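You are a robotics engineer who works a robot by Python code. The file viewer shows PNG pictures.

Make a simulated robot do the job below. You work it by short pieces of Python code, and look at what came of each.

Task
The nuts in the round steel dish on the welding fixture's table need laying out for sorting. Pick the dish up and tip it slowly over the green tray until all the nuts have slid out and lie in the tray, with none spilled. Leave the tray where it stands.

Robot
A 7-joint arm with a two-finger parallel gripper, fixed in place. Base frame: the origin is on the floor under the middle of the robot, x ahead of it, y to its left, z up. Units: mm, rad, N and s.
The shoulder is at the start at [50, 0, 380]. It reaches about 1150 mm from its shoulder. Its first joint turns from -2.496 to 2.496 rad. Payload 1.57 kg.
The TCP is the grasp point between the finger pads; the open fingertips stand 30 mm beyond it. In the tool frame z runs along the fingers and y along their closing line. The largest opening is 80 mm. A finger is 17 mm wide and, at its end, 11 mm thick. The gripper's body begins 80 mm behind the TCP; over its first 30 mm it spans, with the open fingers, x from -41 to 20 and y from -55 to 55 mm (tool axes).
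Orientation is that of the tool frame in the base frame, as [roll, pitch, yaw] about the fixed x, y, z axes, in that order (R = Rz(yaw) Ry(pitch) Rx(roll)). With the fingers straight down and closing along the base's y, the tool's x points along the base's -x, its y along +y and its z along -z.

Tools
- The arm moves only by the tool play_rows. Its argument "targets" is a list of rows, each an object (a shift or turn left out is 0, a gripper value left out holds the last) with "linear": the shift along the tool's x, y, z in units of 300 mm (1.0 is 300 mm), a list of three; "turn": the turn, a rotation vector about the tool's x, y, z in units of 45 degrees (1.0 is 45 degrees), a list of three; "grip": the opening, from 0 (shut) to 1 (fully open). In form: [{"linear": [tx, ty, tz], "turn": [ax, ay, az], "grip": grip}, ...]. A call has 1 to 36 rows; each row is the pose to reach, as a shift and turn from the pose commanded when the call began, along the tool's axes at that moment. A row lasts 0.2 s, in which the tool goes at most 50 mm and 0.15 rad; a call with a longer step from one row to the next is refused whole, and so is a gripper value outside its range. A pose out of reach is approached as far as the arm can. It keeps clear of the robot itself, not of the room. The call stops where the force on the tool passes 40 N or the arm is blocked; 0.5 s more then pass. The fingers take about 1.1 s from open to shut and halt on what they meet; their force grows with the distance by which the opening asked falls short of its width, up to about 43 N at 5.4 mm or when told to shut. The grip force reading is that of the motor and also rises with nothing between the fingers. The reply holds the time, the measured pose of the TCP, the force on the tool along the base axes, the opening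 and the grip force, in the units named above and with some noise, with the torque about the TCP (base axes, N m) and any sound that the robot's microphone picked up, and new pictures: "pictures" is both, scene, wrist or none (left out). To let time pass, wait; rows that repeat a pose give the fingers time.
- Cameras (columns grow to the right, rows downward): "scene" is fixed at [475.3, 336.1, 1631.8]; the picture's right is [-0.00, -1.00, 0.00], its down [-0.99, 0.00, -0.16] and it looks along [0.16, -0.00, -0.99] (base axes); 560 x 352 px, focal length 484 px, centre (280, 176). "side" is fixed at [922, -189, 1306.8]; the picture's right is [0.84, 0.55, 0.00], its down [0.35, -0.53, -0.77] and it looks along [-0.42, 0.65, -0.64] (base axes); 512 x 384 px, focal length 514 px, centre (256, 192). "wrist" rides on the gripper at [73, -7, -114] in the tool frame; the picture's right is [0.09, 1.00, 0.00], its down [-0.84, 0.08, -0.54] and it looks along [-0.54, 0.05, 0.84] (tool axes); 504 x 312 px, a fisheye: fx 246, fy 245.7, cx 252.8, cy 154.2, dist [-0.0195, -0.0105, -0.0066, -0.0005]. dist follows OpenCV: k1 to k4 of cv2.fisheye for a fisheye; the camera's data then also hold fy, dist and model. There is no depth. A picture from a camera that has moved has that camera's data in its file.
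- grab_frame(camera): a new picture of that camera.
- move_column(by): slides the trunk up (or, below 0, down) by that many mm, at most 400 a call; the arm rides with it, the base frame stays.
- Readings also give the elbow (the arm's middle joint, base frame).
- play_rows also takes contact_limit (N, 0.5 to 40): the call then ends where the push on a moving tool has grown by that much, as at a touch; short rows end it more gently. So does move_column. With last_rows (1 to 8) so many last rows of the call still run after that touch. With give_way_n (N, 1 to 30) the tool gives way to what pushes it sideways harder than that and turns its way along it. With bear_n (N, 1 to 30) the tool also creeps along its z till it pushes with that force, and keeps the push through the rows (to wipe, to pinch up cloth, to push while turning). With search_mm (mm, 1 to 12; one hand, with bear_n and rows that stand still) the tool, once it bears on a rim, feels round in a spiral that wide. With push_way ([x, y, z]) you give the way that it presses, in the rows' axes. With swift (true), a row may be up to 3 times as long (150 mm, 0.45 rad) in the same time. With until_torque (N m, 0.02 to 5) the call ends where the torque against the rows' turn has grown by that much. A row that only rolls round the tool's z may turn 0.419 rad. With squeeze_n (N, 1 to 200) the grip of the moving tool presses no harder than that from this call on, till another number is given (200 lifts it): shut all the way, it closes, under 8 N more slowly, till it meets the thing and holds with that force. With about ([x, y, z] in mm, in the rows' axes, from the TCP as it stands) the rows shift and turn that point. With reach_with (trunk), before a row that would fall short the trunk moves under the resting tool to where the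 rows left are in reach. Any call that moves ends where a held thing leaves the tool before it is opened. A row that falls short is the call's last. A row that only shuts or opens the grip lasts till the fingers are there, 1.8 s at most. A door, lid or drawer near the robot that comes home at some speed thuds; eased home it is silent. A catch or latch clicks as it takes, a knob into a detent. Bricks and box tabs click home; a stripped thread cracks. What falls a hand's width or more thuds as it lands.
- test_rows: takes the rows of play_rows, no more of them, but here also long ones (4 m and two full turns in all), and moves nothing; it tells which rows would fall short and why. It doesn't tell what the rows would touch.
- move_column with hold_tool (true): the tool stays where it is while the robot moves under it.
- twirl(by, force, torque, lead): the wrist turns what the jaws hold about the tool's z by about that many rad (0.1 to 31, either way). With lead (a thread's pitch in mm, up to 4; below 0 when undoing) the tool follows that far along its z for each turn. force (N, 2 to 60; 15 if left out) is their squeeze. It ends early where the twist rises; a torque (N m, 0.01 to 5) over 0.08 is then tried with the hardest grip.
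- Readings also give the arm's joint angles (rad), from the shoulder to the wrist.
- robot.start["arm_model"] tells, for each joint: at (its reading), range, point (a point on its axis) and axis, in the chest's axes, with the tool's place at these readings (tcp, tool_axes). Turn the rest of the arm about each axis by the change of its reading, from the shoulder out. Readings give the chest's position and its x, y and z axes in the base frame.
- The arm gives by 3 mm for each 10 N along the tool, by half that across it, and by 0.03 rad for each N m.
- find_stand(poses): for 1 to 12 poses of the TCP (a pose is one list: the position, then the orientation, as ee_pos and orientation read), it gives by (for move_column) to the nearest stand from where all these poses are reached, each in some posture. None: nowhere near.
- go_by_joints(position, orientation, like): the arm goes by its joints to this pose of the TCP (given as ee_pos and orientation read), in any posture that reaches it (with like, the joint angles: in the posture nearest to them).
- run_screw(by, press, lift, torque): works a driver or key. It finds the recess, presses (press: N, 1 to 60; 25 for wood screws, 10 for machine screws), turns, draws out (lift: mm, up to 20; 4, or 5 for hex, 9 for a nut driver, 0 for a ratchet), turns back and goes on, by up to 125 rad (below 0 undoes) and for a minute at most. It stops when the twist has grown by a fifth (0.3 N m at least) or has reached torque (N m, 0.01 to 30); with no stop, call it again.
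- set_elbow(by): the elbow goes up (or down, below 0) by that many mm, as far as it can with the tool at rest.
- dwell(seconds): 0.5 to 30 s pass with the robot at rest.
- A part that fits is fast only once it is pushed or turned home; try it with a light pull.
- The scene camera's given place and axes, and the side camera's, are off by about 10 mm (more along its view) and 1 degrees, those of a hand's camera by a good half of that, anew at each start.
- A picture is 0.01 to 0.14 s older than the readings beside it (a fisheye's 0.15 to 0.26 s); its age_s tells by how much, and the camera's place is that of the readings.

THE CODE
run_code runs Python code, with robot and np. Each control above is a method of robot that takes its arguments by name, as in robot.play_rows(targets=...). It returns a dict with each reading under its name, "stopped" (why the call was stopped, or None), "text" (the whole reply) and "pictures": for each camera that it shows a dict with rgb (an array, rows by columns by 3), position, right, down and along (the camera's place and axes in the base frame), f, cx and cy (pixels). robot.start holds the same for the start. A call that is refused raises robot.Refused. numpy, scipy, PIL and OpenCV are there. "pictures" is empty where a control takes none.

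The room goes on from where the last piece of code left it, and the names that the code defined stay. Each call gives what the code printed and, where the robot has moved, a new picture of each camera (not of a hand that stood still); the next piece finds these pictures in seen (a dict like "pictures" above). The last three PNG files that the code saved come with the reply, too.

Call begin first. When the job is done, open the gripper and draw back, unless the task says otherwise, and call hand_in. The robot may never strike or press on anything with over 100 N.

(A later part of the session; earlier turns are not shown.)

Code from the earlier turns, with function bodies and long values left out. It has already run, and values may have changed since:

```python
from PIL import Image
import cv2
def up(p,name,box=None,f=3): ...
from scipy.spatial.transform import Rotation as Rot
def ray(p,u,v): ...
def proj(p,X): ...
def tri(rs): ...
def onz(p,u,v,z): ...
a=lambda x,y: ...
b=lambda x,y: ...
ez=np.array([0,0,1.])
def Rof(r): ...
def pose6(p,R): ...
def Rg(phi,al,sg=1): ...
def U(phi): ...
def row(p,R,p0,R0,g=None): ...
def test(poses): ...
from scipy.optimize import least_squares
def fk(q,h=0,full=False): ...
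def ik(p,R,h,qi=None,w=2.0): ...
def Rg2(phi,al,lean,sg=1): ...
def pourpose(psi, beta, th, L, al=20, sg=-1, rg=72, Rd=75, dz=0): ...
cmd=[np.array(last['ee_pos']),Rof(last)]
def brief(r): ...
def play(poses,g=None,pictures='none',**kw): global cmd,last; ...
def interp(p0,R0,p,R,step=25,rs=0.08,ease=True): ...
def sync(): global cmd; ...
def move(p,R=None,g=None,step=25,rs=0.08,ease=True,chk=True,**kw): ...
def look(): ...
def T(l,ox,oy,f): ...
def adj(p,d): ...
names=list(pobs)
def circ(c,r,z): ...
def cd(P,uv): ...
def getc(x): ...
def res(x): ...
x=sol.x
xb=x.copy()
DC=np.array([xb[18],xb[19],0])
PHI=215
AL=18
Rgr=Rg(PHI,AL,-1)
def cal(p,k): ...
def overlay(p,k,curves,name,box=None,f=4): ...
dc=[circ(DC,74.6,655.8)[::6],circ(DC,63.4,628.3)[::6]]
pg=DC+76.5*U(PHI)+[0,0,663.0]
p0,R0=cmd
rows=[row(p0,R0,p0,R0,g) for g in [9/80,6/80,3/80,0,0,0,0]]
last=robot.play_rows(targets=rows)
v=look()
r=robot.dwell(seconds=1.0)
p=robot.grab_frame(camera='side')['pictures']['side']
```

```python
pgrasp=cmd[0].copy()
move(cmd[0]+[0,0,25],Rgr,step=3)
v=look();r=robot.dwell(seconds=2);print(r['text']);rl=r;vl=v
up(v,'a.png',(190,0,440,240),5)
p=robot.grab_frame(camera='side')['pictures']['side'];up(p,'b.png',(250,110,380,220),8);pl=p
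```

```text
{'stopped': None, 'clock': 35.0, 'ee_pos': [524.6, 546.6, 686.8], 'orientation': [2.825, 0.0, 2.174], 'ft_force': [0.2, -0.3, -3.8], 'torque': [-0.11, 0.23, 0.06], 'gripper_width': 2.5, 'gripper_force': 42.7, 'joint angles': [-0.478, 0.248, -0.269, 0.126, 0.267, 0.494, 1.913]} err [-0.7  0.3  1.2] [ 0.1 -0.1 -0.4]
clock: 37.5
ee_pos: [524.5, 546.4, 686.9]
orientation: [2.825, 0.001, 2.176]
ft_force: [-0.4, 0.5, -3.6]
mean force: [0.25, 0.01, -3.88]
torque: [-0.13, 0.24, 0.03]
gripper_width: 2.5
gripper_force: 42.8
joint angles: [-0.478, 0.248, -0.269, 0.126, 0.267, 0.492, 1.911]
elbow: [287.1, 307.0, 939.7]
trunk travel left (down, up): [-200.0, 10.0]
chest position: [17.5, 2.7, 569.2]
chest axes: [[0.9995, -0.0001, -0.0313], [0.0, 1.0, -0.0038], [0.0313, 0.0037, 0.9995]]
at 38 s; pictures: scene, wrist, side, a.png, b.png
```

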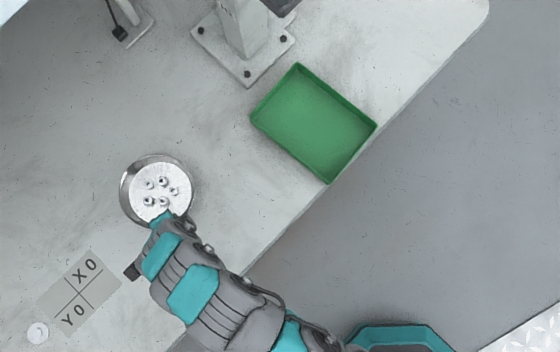

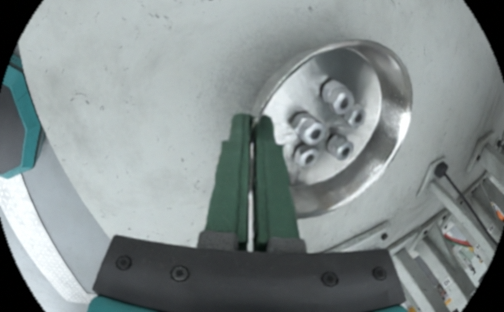

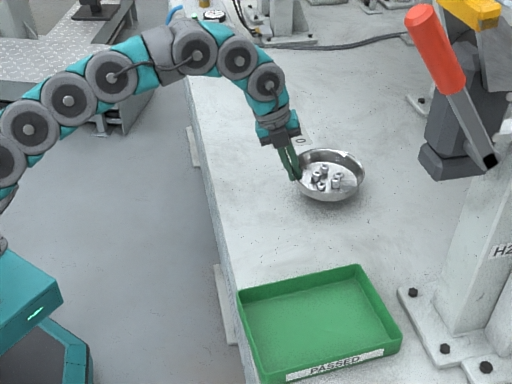

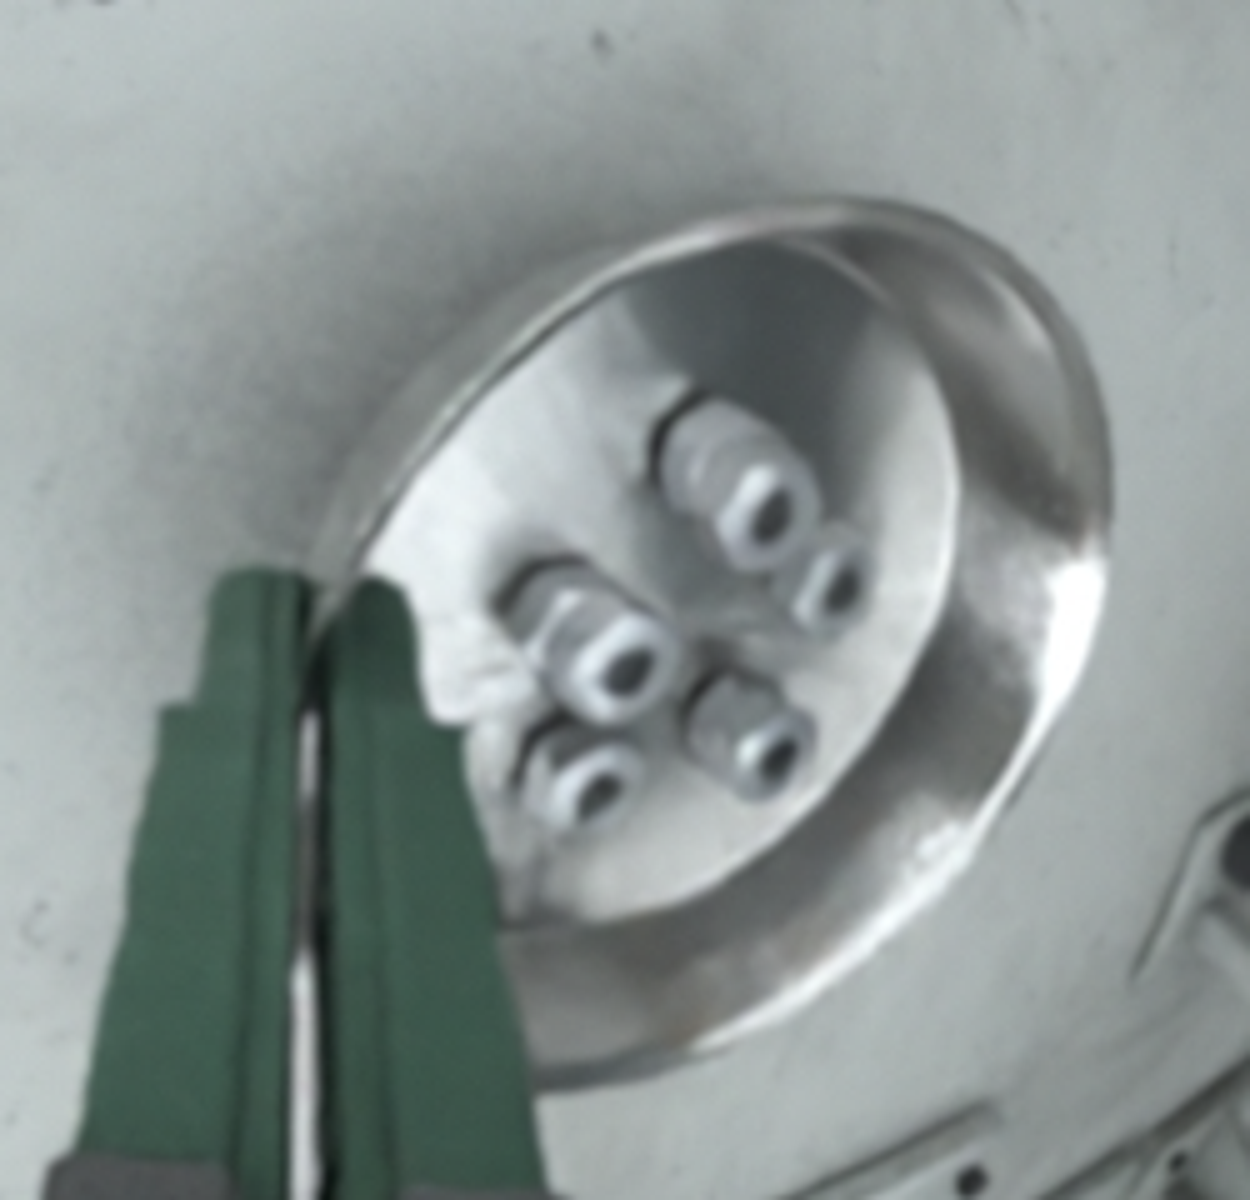

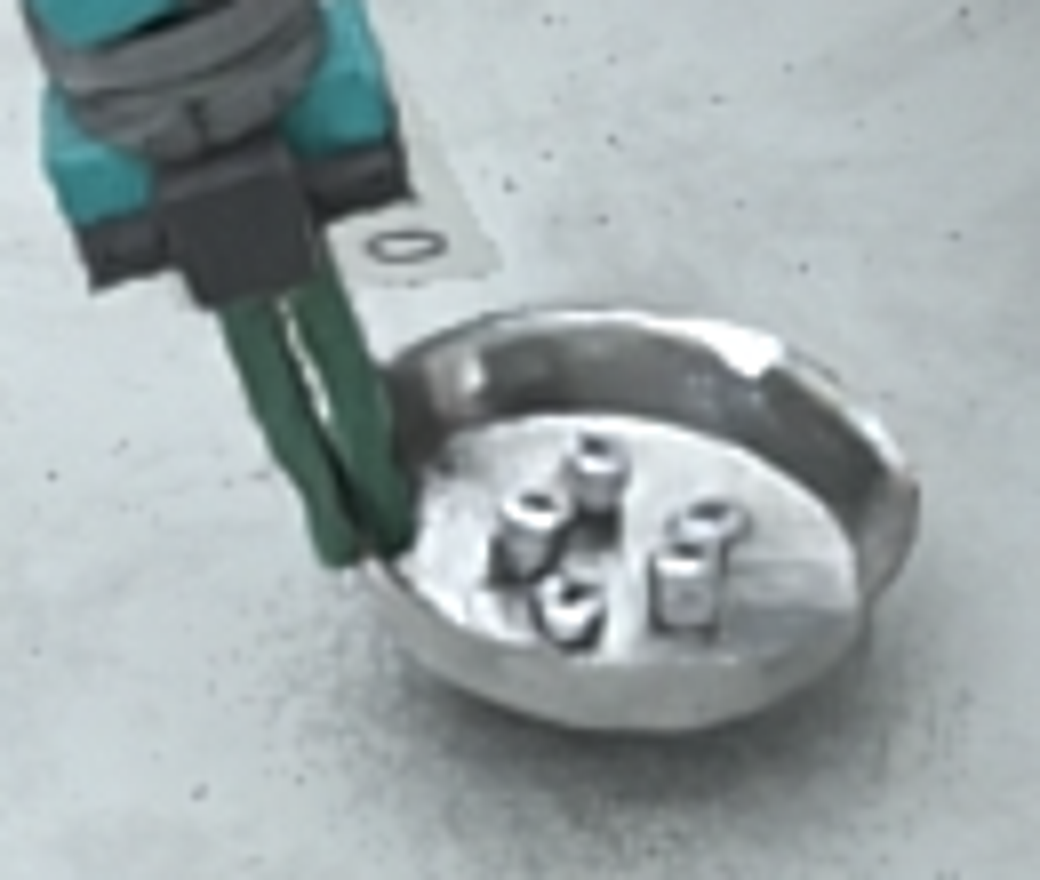

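```python
qw=cal(vl,'wrist');qs=cal(pl,'side')
obs=[(qw,74.6,0,T([(840,197),(940,215),(1040,280),(1100,400),(1112,500),(1095,650),(1030,775),(960,875),(830,975),(700,1050),(560,1092)],190,0,5)),
(qw,63.4,-27.5,T([(850,275),(915,345),(955,450),(950,580),(900,700),(820,805),(720,885),(600,922)],190,0,5)),
(qs,74.6,0,T([(400,357),(480,318),(600,302),(740,322),(850,390),(918,490)],250,110,8)),
(qs,63.4,-27.5,T([(470,425),(560,414),(680,432),(780,480),(850,570)],250,110,8))]
nuts={'nA':(768,517),'nB':(630,672),'nC':(597,795),'nD':(772,760),'nE':(840,592)}
def res2(y):
    R=Rot.from_rotvec(np.radians(y[3:6])).as_matrix();r=[]
    for q,rr,z,uv in obs: r+=cd(proj(q,circ((0,0),rr,z)@R.T+y[:3]),uv)
    for n,uv in nuts.items():
        i=names.index(n);X=xb[24+3*i:27+3*i]-[xb[18],xb[19],xb[21]]
        r+=list(proj(qw,R@X+y[:3])[0]-T(uv,190,0,5))
    return r
so=least_squares(res2,[587,590,678,0,0,0],loss='soft_l1');y=so.x;print(y,np.sqrt(np.mean(so.fun**2)))
Rd0=Rot.from_rotvec(np.radians(y[3:6])).as_matrix()
Rt=Rof(rl);pt=np.array(rl['ee_pos'])
cT=Rt.T@(y[:3]-pt);nT=Rt.T@Rd0[:,2]
gT=-cT-(-cT@nT)*nT;gT/=np.linalg.norm(gT)
RdT=np.c_[gT,np.cross(nT,gT),nT]   # dish frame in tool: x toward grasp, z normal; origin rim centre
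print(cT,np.degrees(np.arccos(-nT[2])),(RdT*100))
TCs=np.array([xb[24+3*names.index(n):27+3*names.index(n)] for n in ('c1','c2','c3','c4')]);TC=TCs.mean(0)
tl=(TCs[0]+TCs[1]-TCs[2]-TCs[3])/2;ts_=(TCs[1]+TCs[2]-TCs[0]-TCs[3])/2
print(TC,np.linalg.norm(tl),np.linalg.norm(ts_),np.degrees(np.arctan2(tl[1],tl[0])),np.degrees(np.arctan2(ts_[1],ts_[0])))
```

```text
[588.3 584.2 680.    1.    1.3  -2.6] 0.8064280858431545
[-5.2 68.2 29.6] 18.656750286504707 [[  7.3 -99.7  -2.8]
 [-94.5  -7.8  31.9]
 [-32.    0.3 -94.7]]
[731.4 273.8 653.7] 213.94397354832896 154.02006293233075 49.63464127900275 -40.119135854781035
at 38 s; pictures: none, as the robot has not moved
```

```python
def tool_from_dish(c,Rd):
    R=Rd@RdT.T
    return np.array(c,float)-R@cT,R
def Rz(a): return Rot.from_euler('z',a,degrees=True).as_matrix()
PSI,BETA=110,45
a_=np.linspace(0,2*np.pi,73)
dpts=np.vstack([np.c_[r*np.cos(a_),r*np.sin(a_),np.full_like(a_,z)] for r,z in [(75,0),(72,-10),(69,-20),(66,-31),(55,-31),(45,-31),(30,-31),(15,-31)]])
el=tl/np.linalg.norm(tl);es=ts_/np.linalg.norm(ts_)
def wall_clear(P):
    a=np.abs((P-TC)@el)-104;b=np.abs((P-TC)@es)-74
    dh=np.where((a<0)&(b<0),np.minimum(-a,-b),np.hypot(np.maximum(a,0),np.maximum(b,0)))
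    return np.min(np.hypot(np.maximum(dh-2,0),np.maximum(P[:,2]-655,0)))
def dishpose(th,up_=0):
    Rd=Rot.from_rotvec(np.cross(U(PSI),ez)*np.radians(th)).as_matrix()@Rz(PSI+BETA)
    off=np.interp(th,[0,60,90,125],[-30,0,6,10])
    zl=np.interp(th,[0,20,45,70,130],[680,668,656,652,652])+up_
    lip=Rd@Rz(-PSI-BETA)@(-74.6*U(PSI))
    c=TC+off*U(PSI)-lip
    c[2]=zl-(dpts@Rd.T)[:,2].min()
    return c,Rd
hand=np.array([[x_,y_,z_] for x_ in(-45,25) for y_ in(-60,60) for z_ in(-80,-130)]+[[90,-7,-110]])
ps=[]
for th in range(0,131,10):
    c,Rd=dishpose(th);p,R=tool_from_dish(c,Rd);ps.append((p,R))
    print(th,'c',c,'tcp',p,'wrist',p-215*R[:,2],'clear %.0f'%wall_clear(dpts@Rd.T+c),'hand zmin %.0f'%(hand@R.T+p)[:,2].min())
pa=tool_from_dish([588,584,712],Rz(212))
print(test([pa]+interp(*pa,*ps[0],60,0.3,False)+ps))
```

```text
0 c [716.2 315.7 711. ] tcp [648.9 347.1 717.2] wrist [586.9 376.8 920.9] clear 25 hand zmin 773
10 c [714.9 319.3 716. ] tcp [648.2 348.9 731.2] wrist [598.5 344.7 940.3] clear 29 hand zmin 792
20 c [714.3 320.9 719.7] tcp [648.8 347.3 743.5] wrist [611.6 308.7 951.7] clear 29 hand zmin 805
30 c [714.5 320.4 723. ] tcp [650.6 342.3 754.6] wrist [625.7 270.1 955.6] clear 27 hand zmin 812
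40 c [715.3 318.1 724.6] tcp [653.6 334.2 763. ] wrist [640.3 230.1 950.7] clear 25 hand zmin 803
50 c [716.7 314.1 725.7] tcp [657.5 323.4 769.9] wrist [654.8 190.  938.5] clear 22 hand zmin 791
60 c [718.7 308.8 726.3] tcp [662.2 310.5 774.8] wrist [668.9 151.4 919.2] clear 20 hand zmin 777
70 c [722.  299.6 724.6] tcp [668.5 293.1 776.1] wrist [683.  112.6 891.9] clear 20 hand zmin 760
80 c [725.6 289.7 725.9] tcp [675.3 274.6 778.6] wrist [695.7  77.7 862.4] clear 23 hand zmin 744
90 c [729.4 279.4 727. ] tcp [682.2 255.7 779.5] wrist [706.6  47.8 828.6] clear 28 hand zmin 727
100 c [733.4 268.3 725.9] tcp [689.3 236.1 776.5] wrist [715.6  23.1 789.5] clear 32 hand zmin 708
110 c [737.3 257.6 722.5] tcp [696.1 217.3 769.7] wrist [722.1   5.2 746.2] clear 37 hand zmin 682
120 c [741.  247.6 717. ] tcp [702.4 199.9 759.3] wrist [726.   -5.4 700. ] clear 42 hand zmin 652
130 c [744.4 238.1 709.5] tcp [708.2 184.  745.7] wrist [727.2  -8.8 652.4] clear 38 hand zmin 622
every row is in reach
at 38 s; pictures: scene, wrist, side
```

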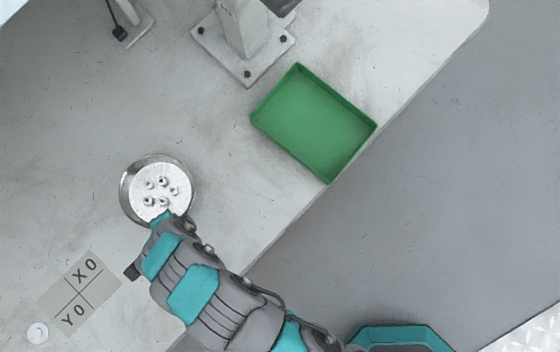

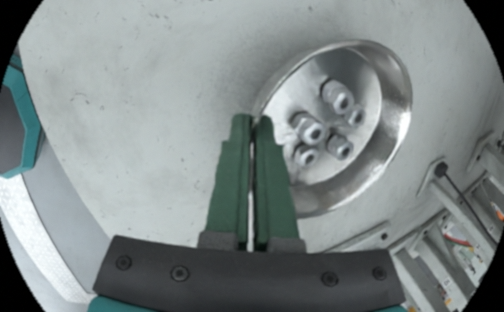

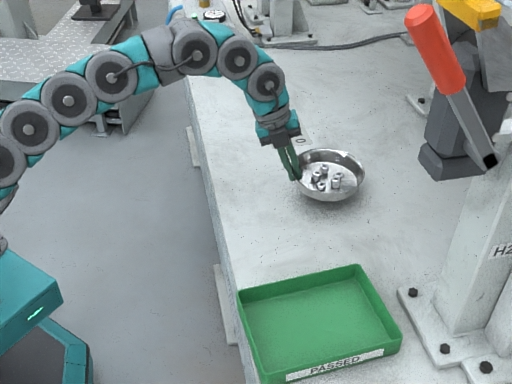

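```python
move(*pa,step=5,rs=0.02)
move(*ps[0],step=14,rs=0.05)
v=look();r=robot.dwell(seconds=1);print(r['text'])
def held(r=None):
    r=last if r is None else r
    R=Rof(r);p=np.array(r['ee_pos']);c=p+R@cT;Rd=R@RdT
    return c,Rd
def show(v,box=(130,0,450,250),f=4,sbox=(180,140,440,384)):
    c,Rd=held()
    cv_=[circ((0,0),74.6,0)[::8]@Rd.T+c,circ((0,0),63.4,-27.5)[::8]@Rd.T+c]
    overlay(v,'wrist',cv_,'a.png',box,f)
    p=robot.grab_frame(camera='side')['pictures']['side'];overlay(p,'side',cv_[:1],'b.png',sbox,4)
    print('dish c',c,'tilt',np.degrees(np.arccos(Rd[2,2])),'zmin',(dpts@Rd.T+c)[:,2].min())
show(v)
```

```text
{'stopped': None, 'clock': 39.8, 'ee_pos': [523.7, 544.9, 721.4], 'orientation': [2.814, 0.022, 2.198], 'ft_force': [0.0, 0.2, -4.6], 'torque': [-0.11, 0.23, -0.01], 'gripper_width': 2.5, 'gripper_force': 42.5, 'joint angles': [-0.471, 0.251, -0.265, 0.094, 0.241, 0.529, 1.902]} err [-1.3  0.2  3.2] [ 0.4  0.1 -0.2]
{'stopped': None, 'clock': 46.7, 'ee_pos': [647.8, 345.0, 718.9], 'orientation': [2.815, 0.021, 1.209], 'ft_force': [0.4, 0.3, -3.5], 'torque': [0.1, 0.26, 0.0], 'gripper_width': 2.5, 'gripper_force': 43.0, 'joint angles': [-0.365, 0.248, -0.183, 0.115, -0.035, 0.571, 2.569]} err [-1.1 -2.1  1.7] [ 0.3 -0.3  0.1]
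clock: 48.2
ee_pos: [648.2, 344.8, 718.9]
orientation: [2.814, 0.028, 1.204]
ft_force: [0.1, 0.0, -3.9]
mean force: [-0.09, -0.11, -4.24]
torque: [0.12, 0.26, -0.01]
gripper_width: 2.5
gripper_force: 43.1
joint angles: [-0.363, 0.251, -0.185, 0.112, -0.04, 0.574, 2.574]
elbow: [350.6, 234.5, 961.3]
trunk travel left (down, up): [-200.0, 10.0]
chest position: [18.8, 1.6, 567.8]
chest axes: [[0.9995, -0.0001, -0.0319], [0.0, 1.0, -0.003], [0.0319, 0.003, 0.9995]]
dish c [715.2 313.8 712.8] tilt 0.42393818478300177 zmin 681.3550621471359
at 48 s; pictures: scene, wrist, side, a.png, b.png
```

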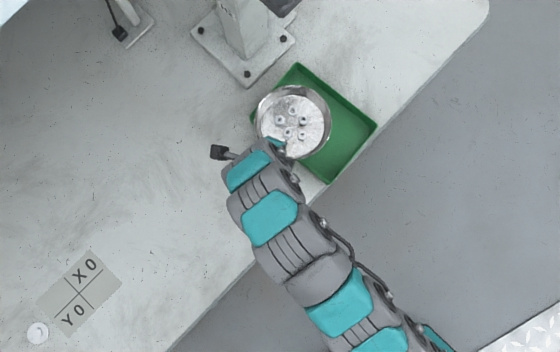

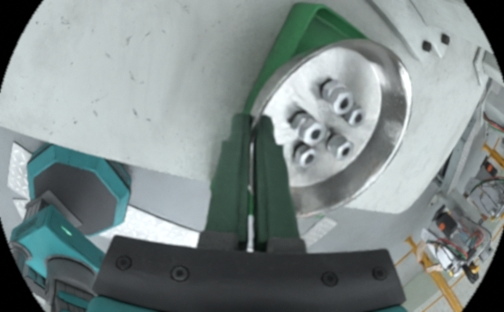

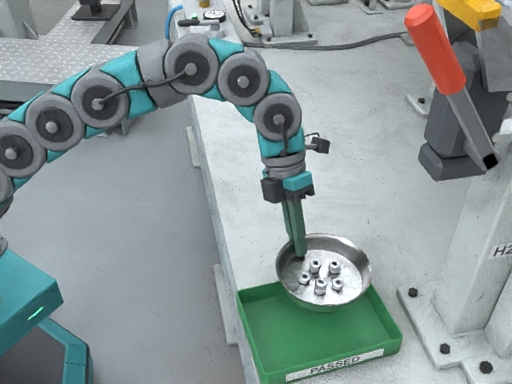

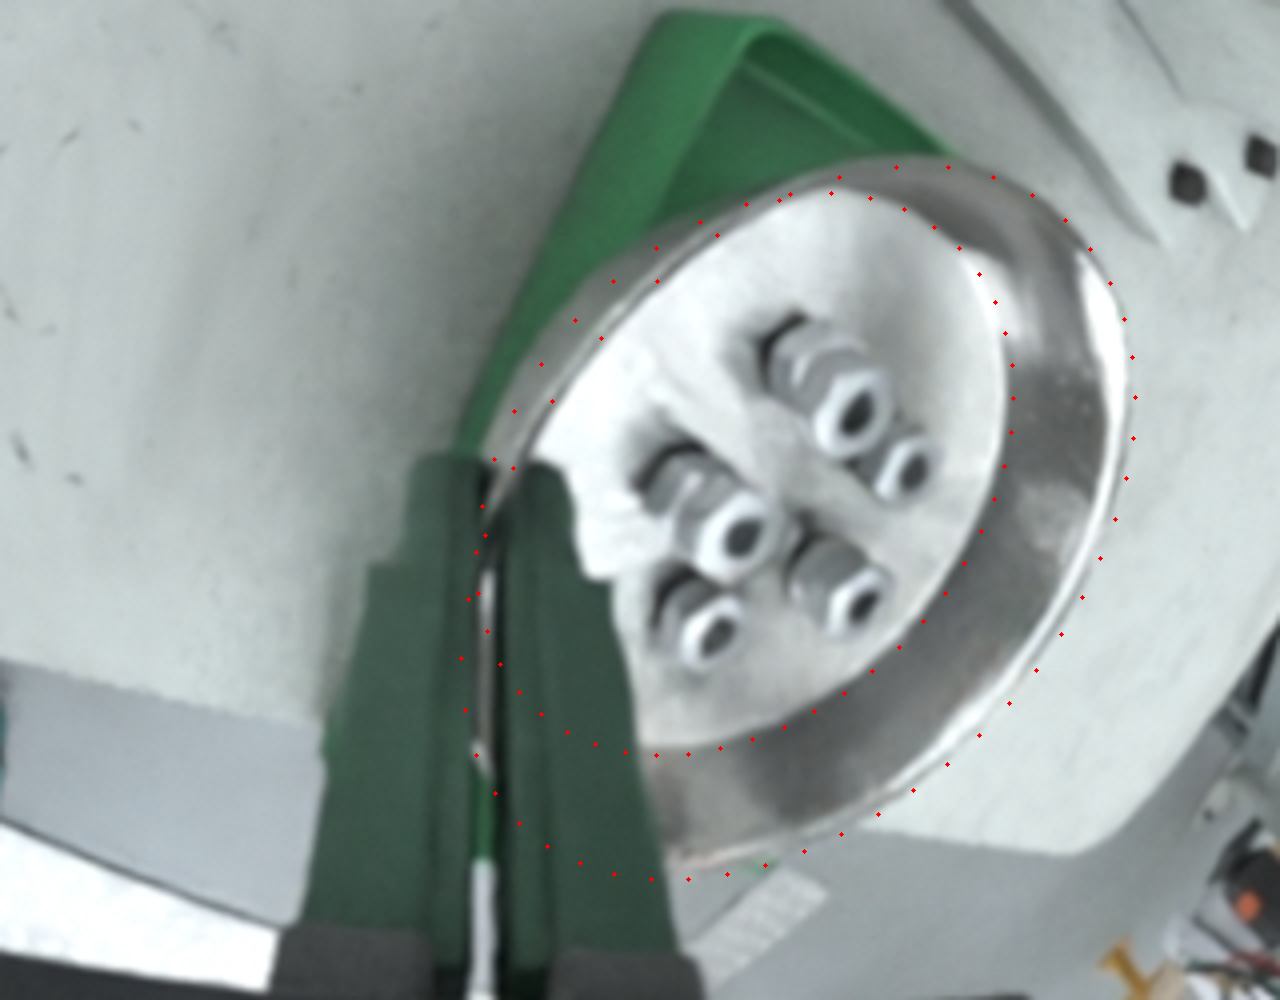

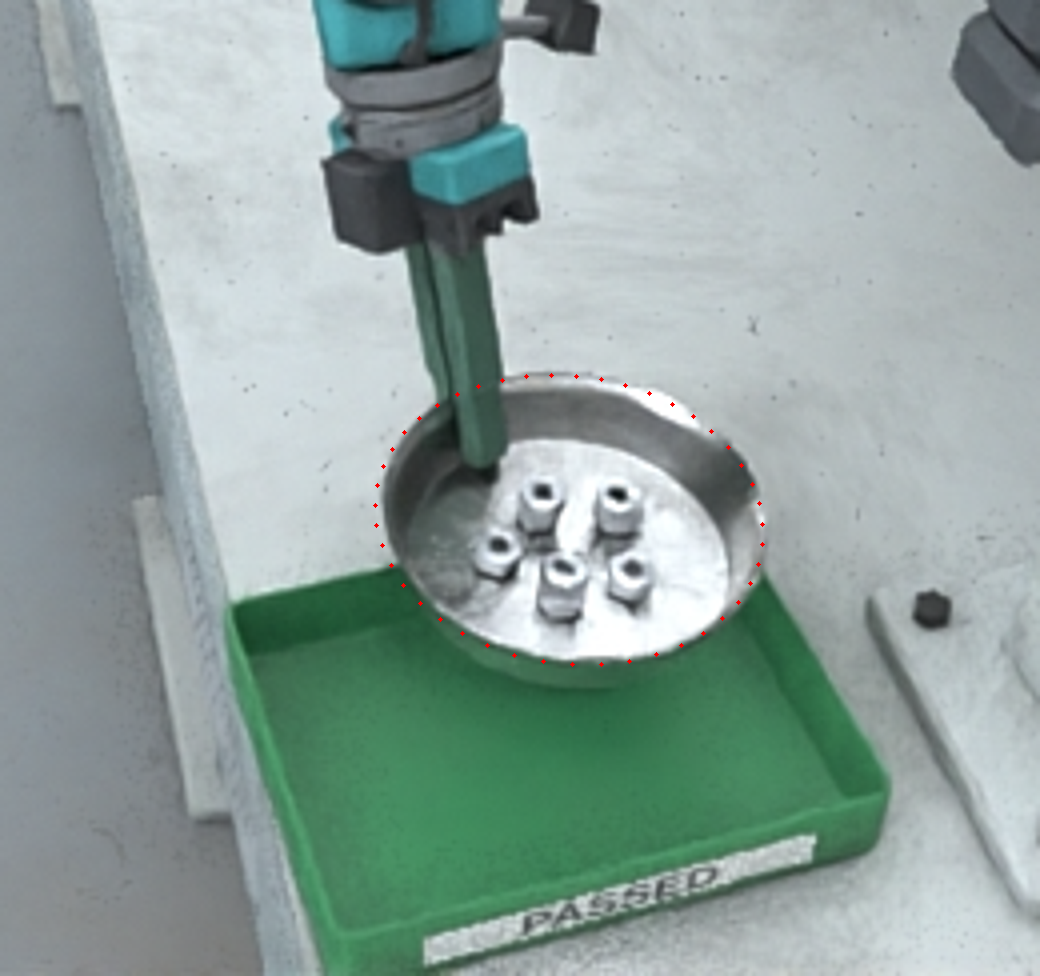

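```python
TH=0;UP=0
def tip(to,rate=1.0,up_to=None):
    global TH,UP
    up_to=UP if up_to is None else up_to
    n=int(np.ceil(abs(to-TH)/rate))
    ths=np.linspace(TH,to,n+1)[1:];ups=np.linspace(UP,up_to,n+1)[1:]
    pp=[tool_from_dish(*dishpose(t,u)) for t,u in zip(ths,ups)]
    t=test(pp[::3]+pp[-1:])
    if 'every row' not in t: print('NOT MOVED',t);return
    for i in range(0,n,36):
        r=play(pp[i:i+36]);TH=ths[min(i+35,n-1)];UP=ups[min(i+35,n-1)]
        print(TH,brief(r),[l for l in r['text'].split('\n') if 'sound' in l or 'hear' in l])
        if r['stopped']: print(r['text']);break
tip(45,0.8)
v=look();show(v)
```

```text
28.42105263157895 {'stopped': None, 'clock': 56.0, 'ee_pos': [648.7, 343.5, 755.3], 'orientation': [-3.135, -0.345, 1.147], 'ft_force': [0.4, 0.7, -4.2], 'torque': [0.08, 0.21, -0.02], 'gripper_width': 2.5, 'gripper_force': 42.9, 'joint angles': [-0.443, 0.22, 0.007, 0.148, 0.209, 0.534, 2.459]} []
45.0 {'stopped': None, 'clock': 61.2, 'ee_pos': [654.2, 328.8, 767.4], 'orientation': [-2.9, -0.538, 1.056], 'ft_force': [0.4, -1.0, -3.7], 'torque': [0.0, 0.23, -0.01], 'gripper_width': 2.5, 'gripper_force': 43.1, 'joint angles': [-0.482, 0.215, 0.126, 0.164, 0.333, 0.525, 2.356]} []
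dish c [714.8 315.9 726. ] tilt 44.755034051940704 zmin 657.5516530745067
at 62 s; pictures: scene, wrist, side, a.png, b.png
```

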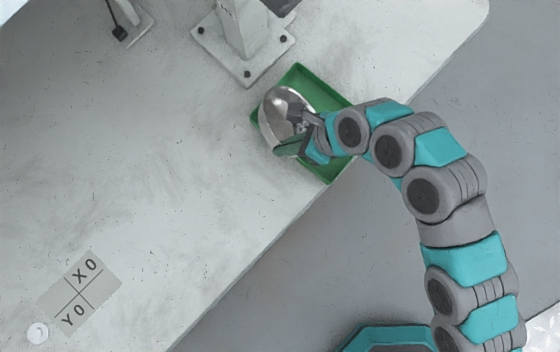

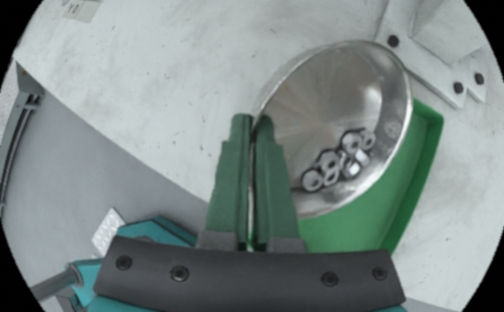

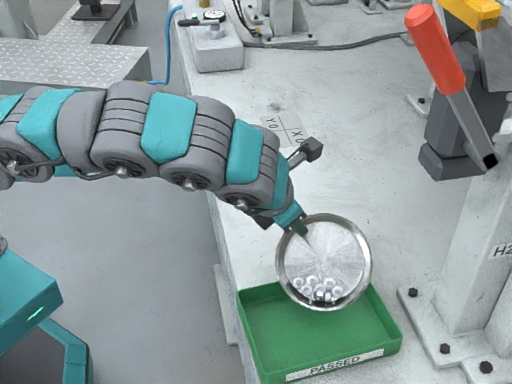

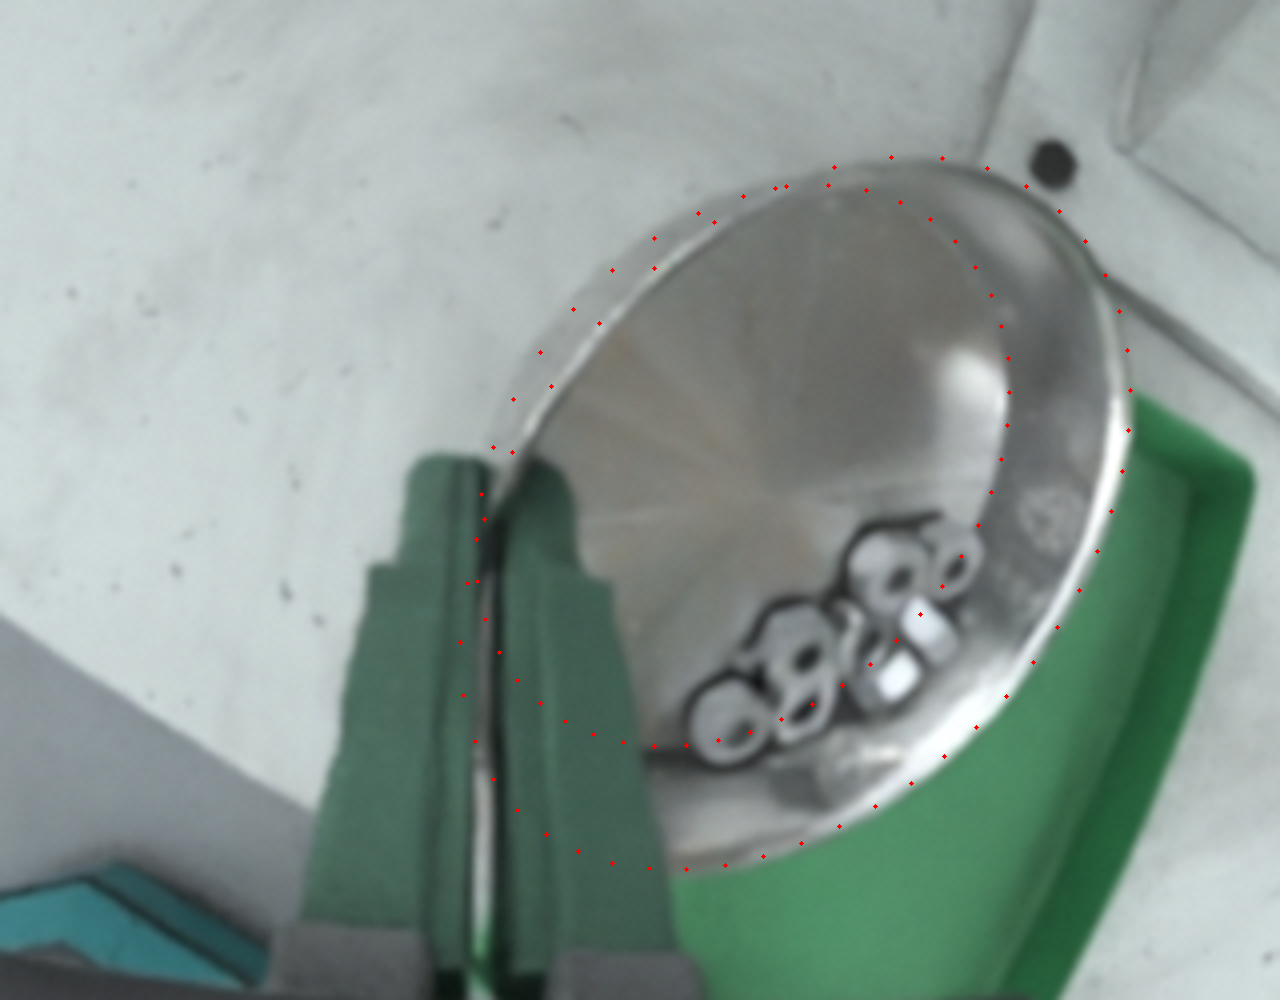

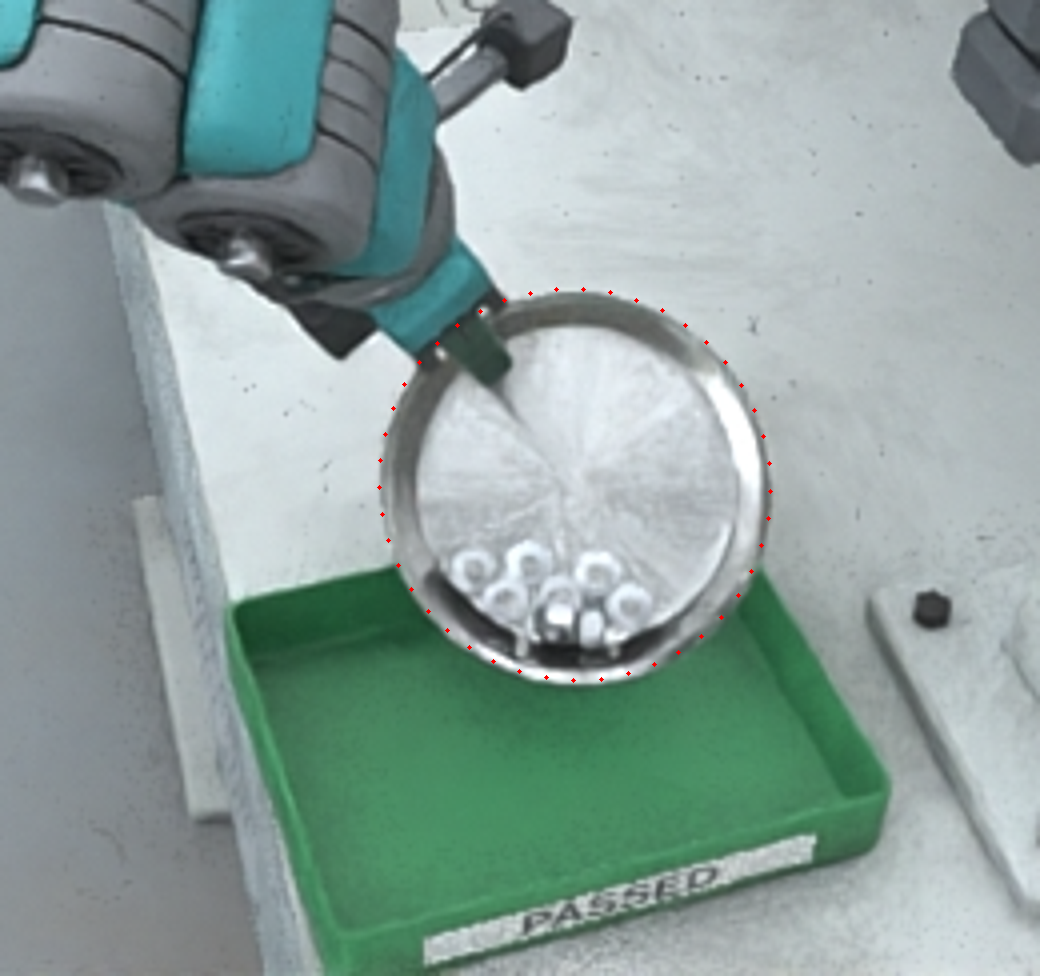

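```python
tip(82,0.8,-2)
v=look();show(v,(130,20,480,290))
```

```text
73.34042553191489 {'stopped': None, 'clock': 69.8, 'ee_pos': [669.5, 286.2, 777.1], 'orientation': [-2.361, -0.801, 0.721], 'ft_force': [-0.2, 0.6, -4.1], 'torque': [-0.13, 0.17, 0.01], 'gripper_width': 2.5, 'gripper_force': 43.1, 'joint angles': [-0.545, 0.227, 0.335, 0.168, 0.55, 0.55, 2.189]} []
82.0 {'stopped': None, 'clock': 72.5, 'ee_pos': [675.7, 270.0, 778.6], 'orientation': [-2.144, -0.848, 0.56], 'ft_force': [0.7, 0.3, -3.2], 'torque': [-0.14, 0.17, 0.02], 'gripper_width': 2.5, 'gripper_force': 43.0, 'joint angles': [-0.567, 0.239, 0.396, 0.159, 0.635, 0.571, 2.157]} []
dish c [725.8 287.1 726.2] tilt 81.85193650025172 zmin 651.9364737911646
at 73 s; pictures: scene, wrist, side, a.png, b.png
```

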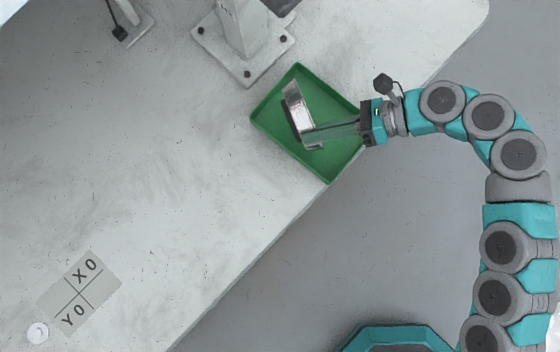

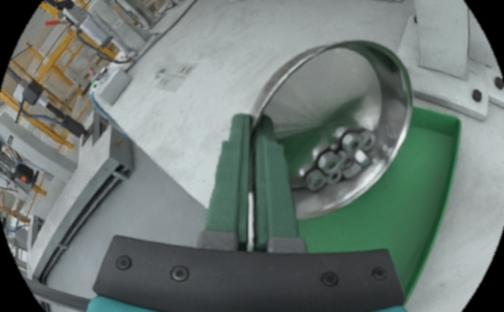

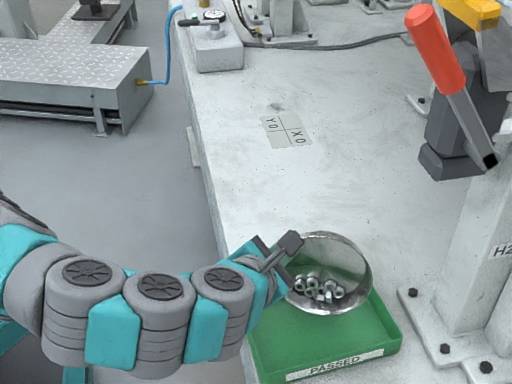

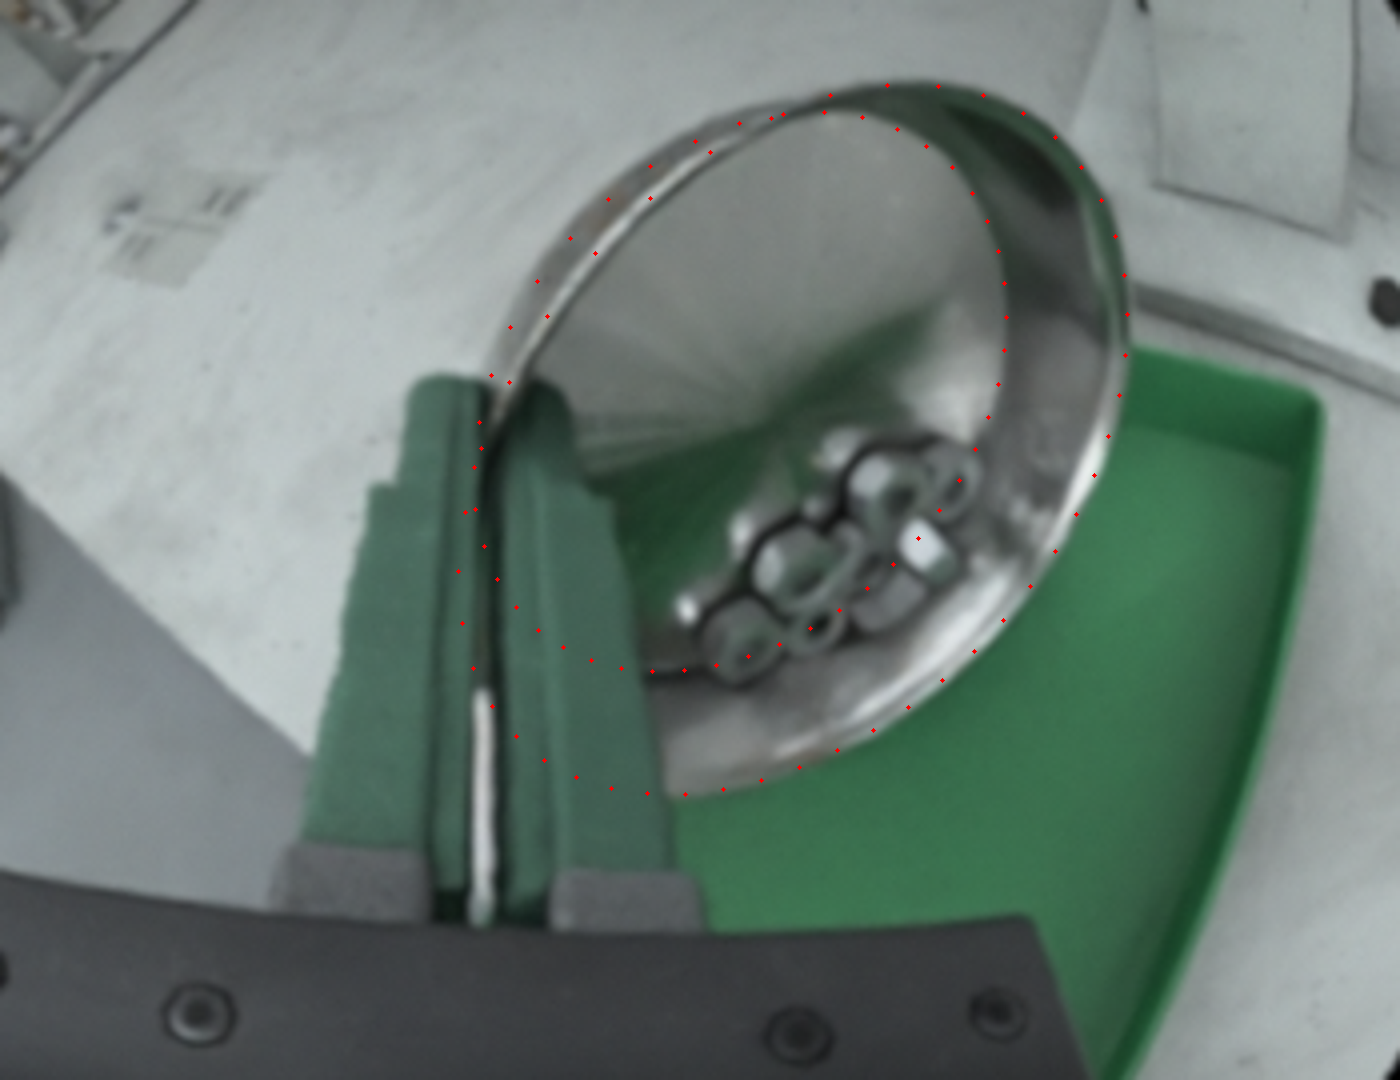

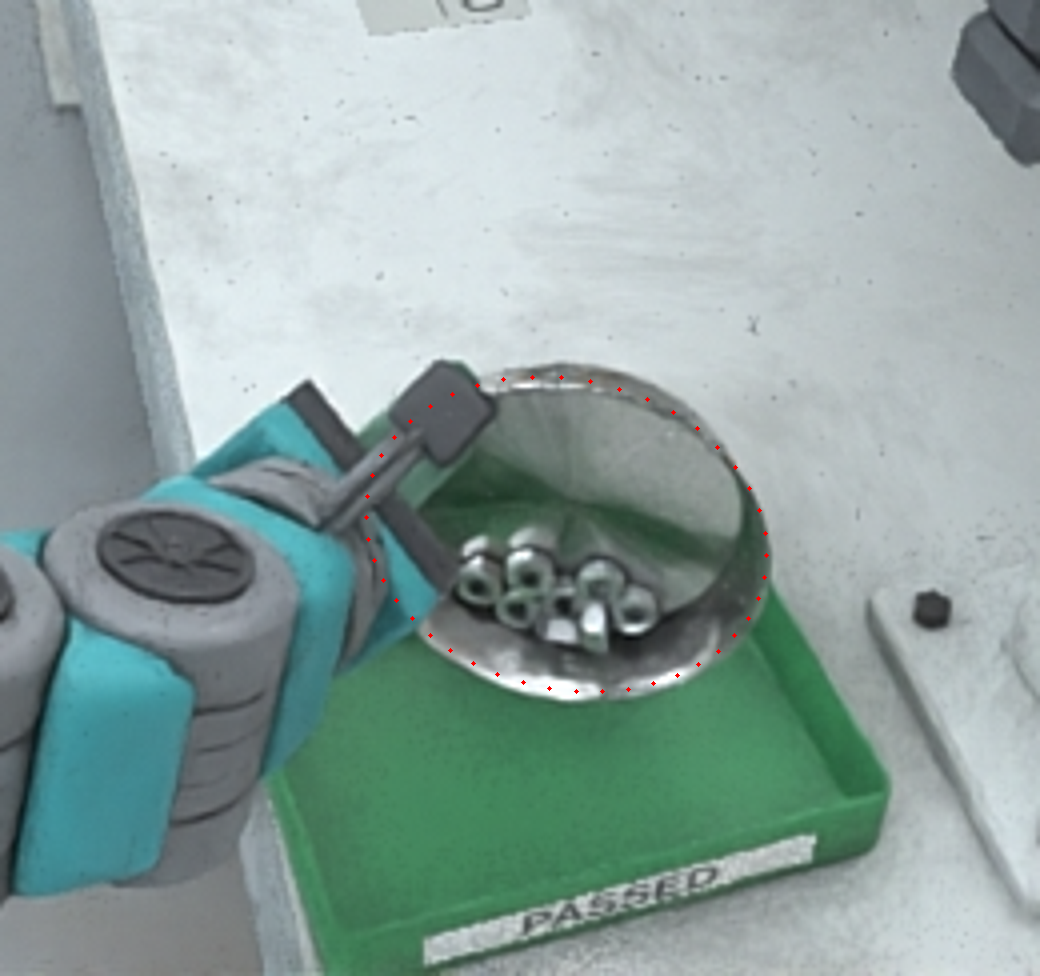

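```python
tip(99,0.5,-2)
v=look();show(v,(130,20,480,290))
print(robot.dwell(seconds=1)['text'])
```

```text
99.0 {'stopped': None, 'clock': 80.8, 'ee_pos': [687.4, 237.1, 776.2], 'orientation': [-1.694, -0.86, 0.225], 'ft_force': [0.8, -0.1, -3.0], 'torque': [-0.14, 0.09, -0.01], 'gripper_width': 2.5, 'gripper_force': 42.7, 'joint angles': [-0.45, 0.276, 0.41, 0.18, 0.923, 0.607, 2.079]} []
dish c [732.1 268.9 725.7] tilt 98.7222766280893 zmin 651.5992615800302
clock: 82.3
ee_pos: [686.3, 236.6, 777.4]
orientation: [-1.694, -0.86, 0.225]
ft_force: [-0.3, -0.9, -2.7]
mean force: [-0.1, -0.02, -2.79]
torque: [-0.16, 0.11, -0.01]
gripper_width: 2.5
gripper_force: 42.9
joint angles: [-0.45, 0.278, 0.41, 0.18, 0.927, 0.607, 2.08]
elbow: [462.4, -54.4, 857.9]
trunk travel left (down, up): [-200.0, 10.0]
chest position: [18.3, 1.4, 566.6]
chest axes: [[0.9995, 0.0, -0.0325], [0.0, 1.0, -0.0012], [0.0325, 0.0012, 0.9995]]
at 82 s; pictures: scene, wrist, side, a.png, b.png
```

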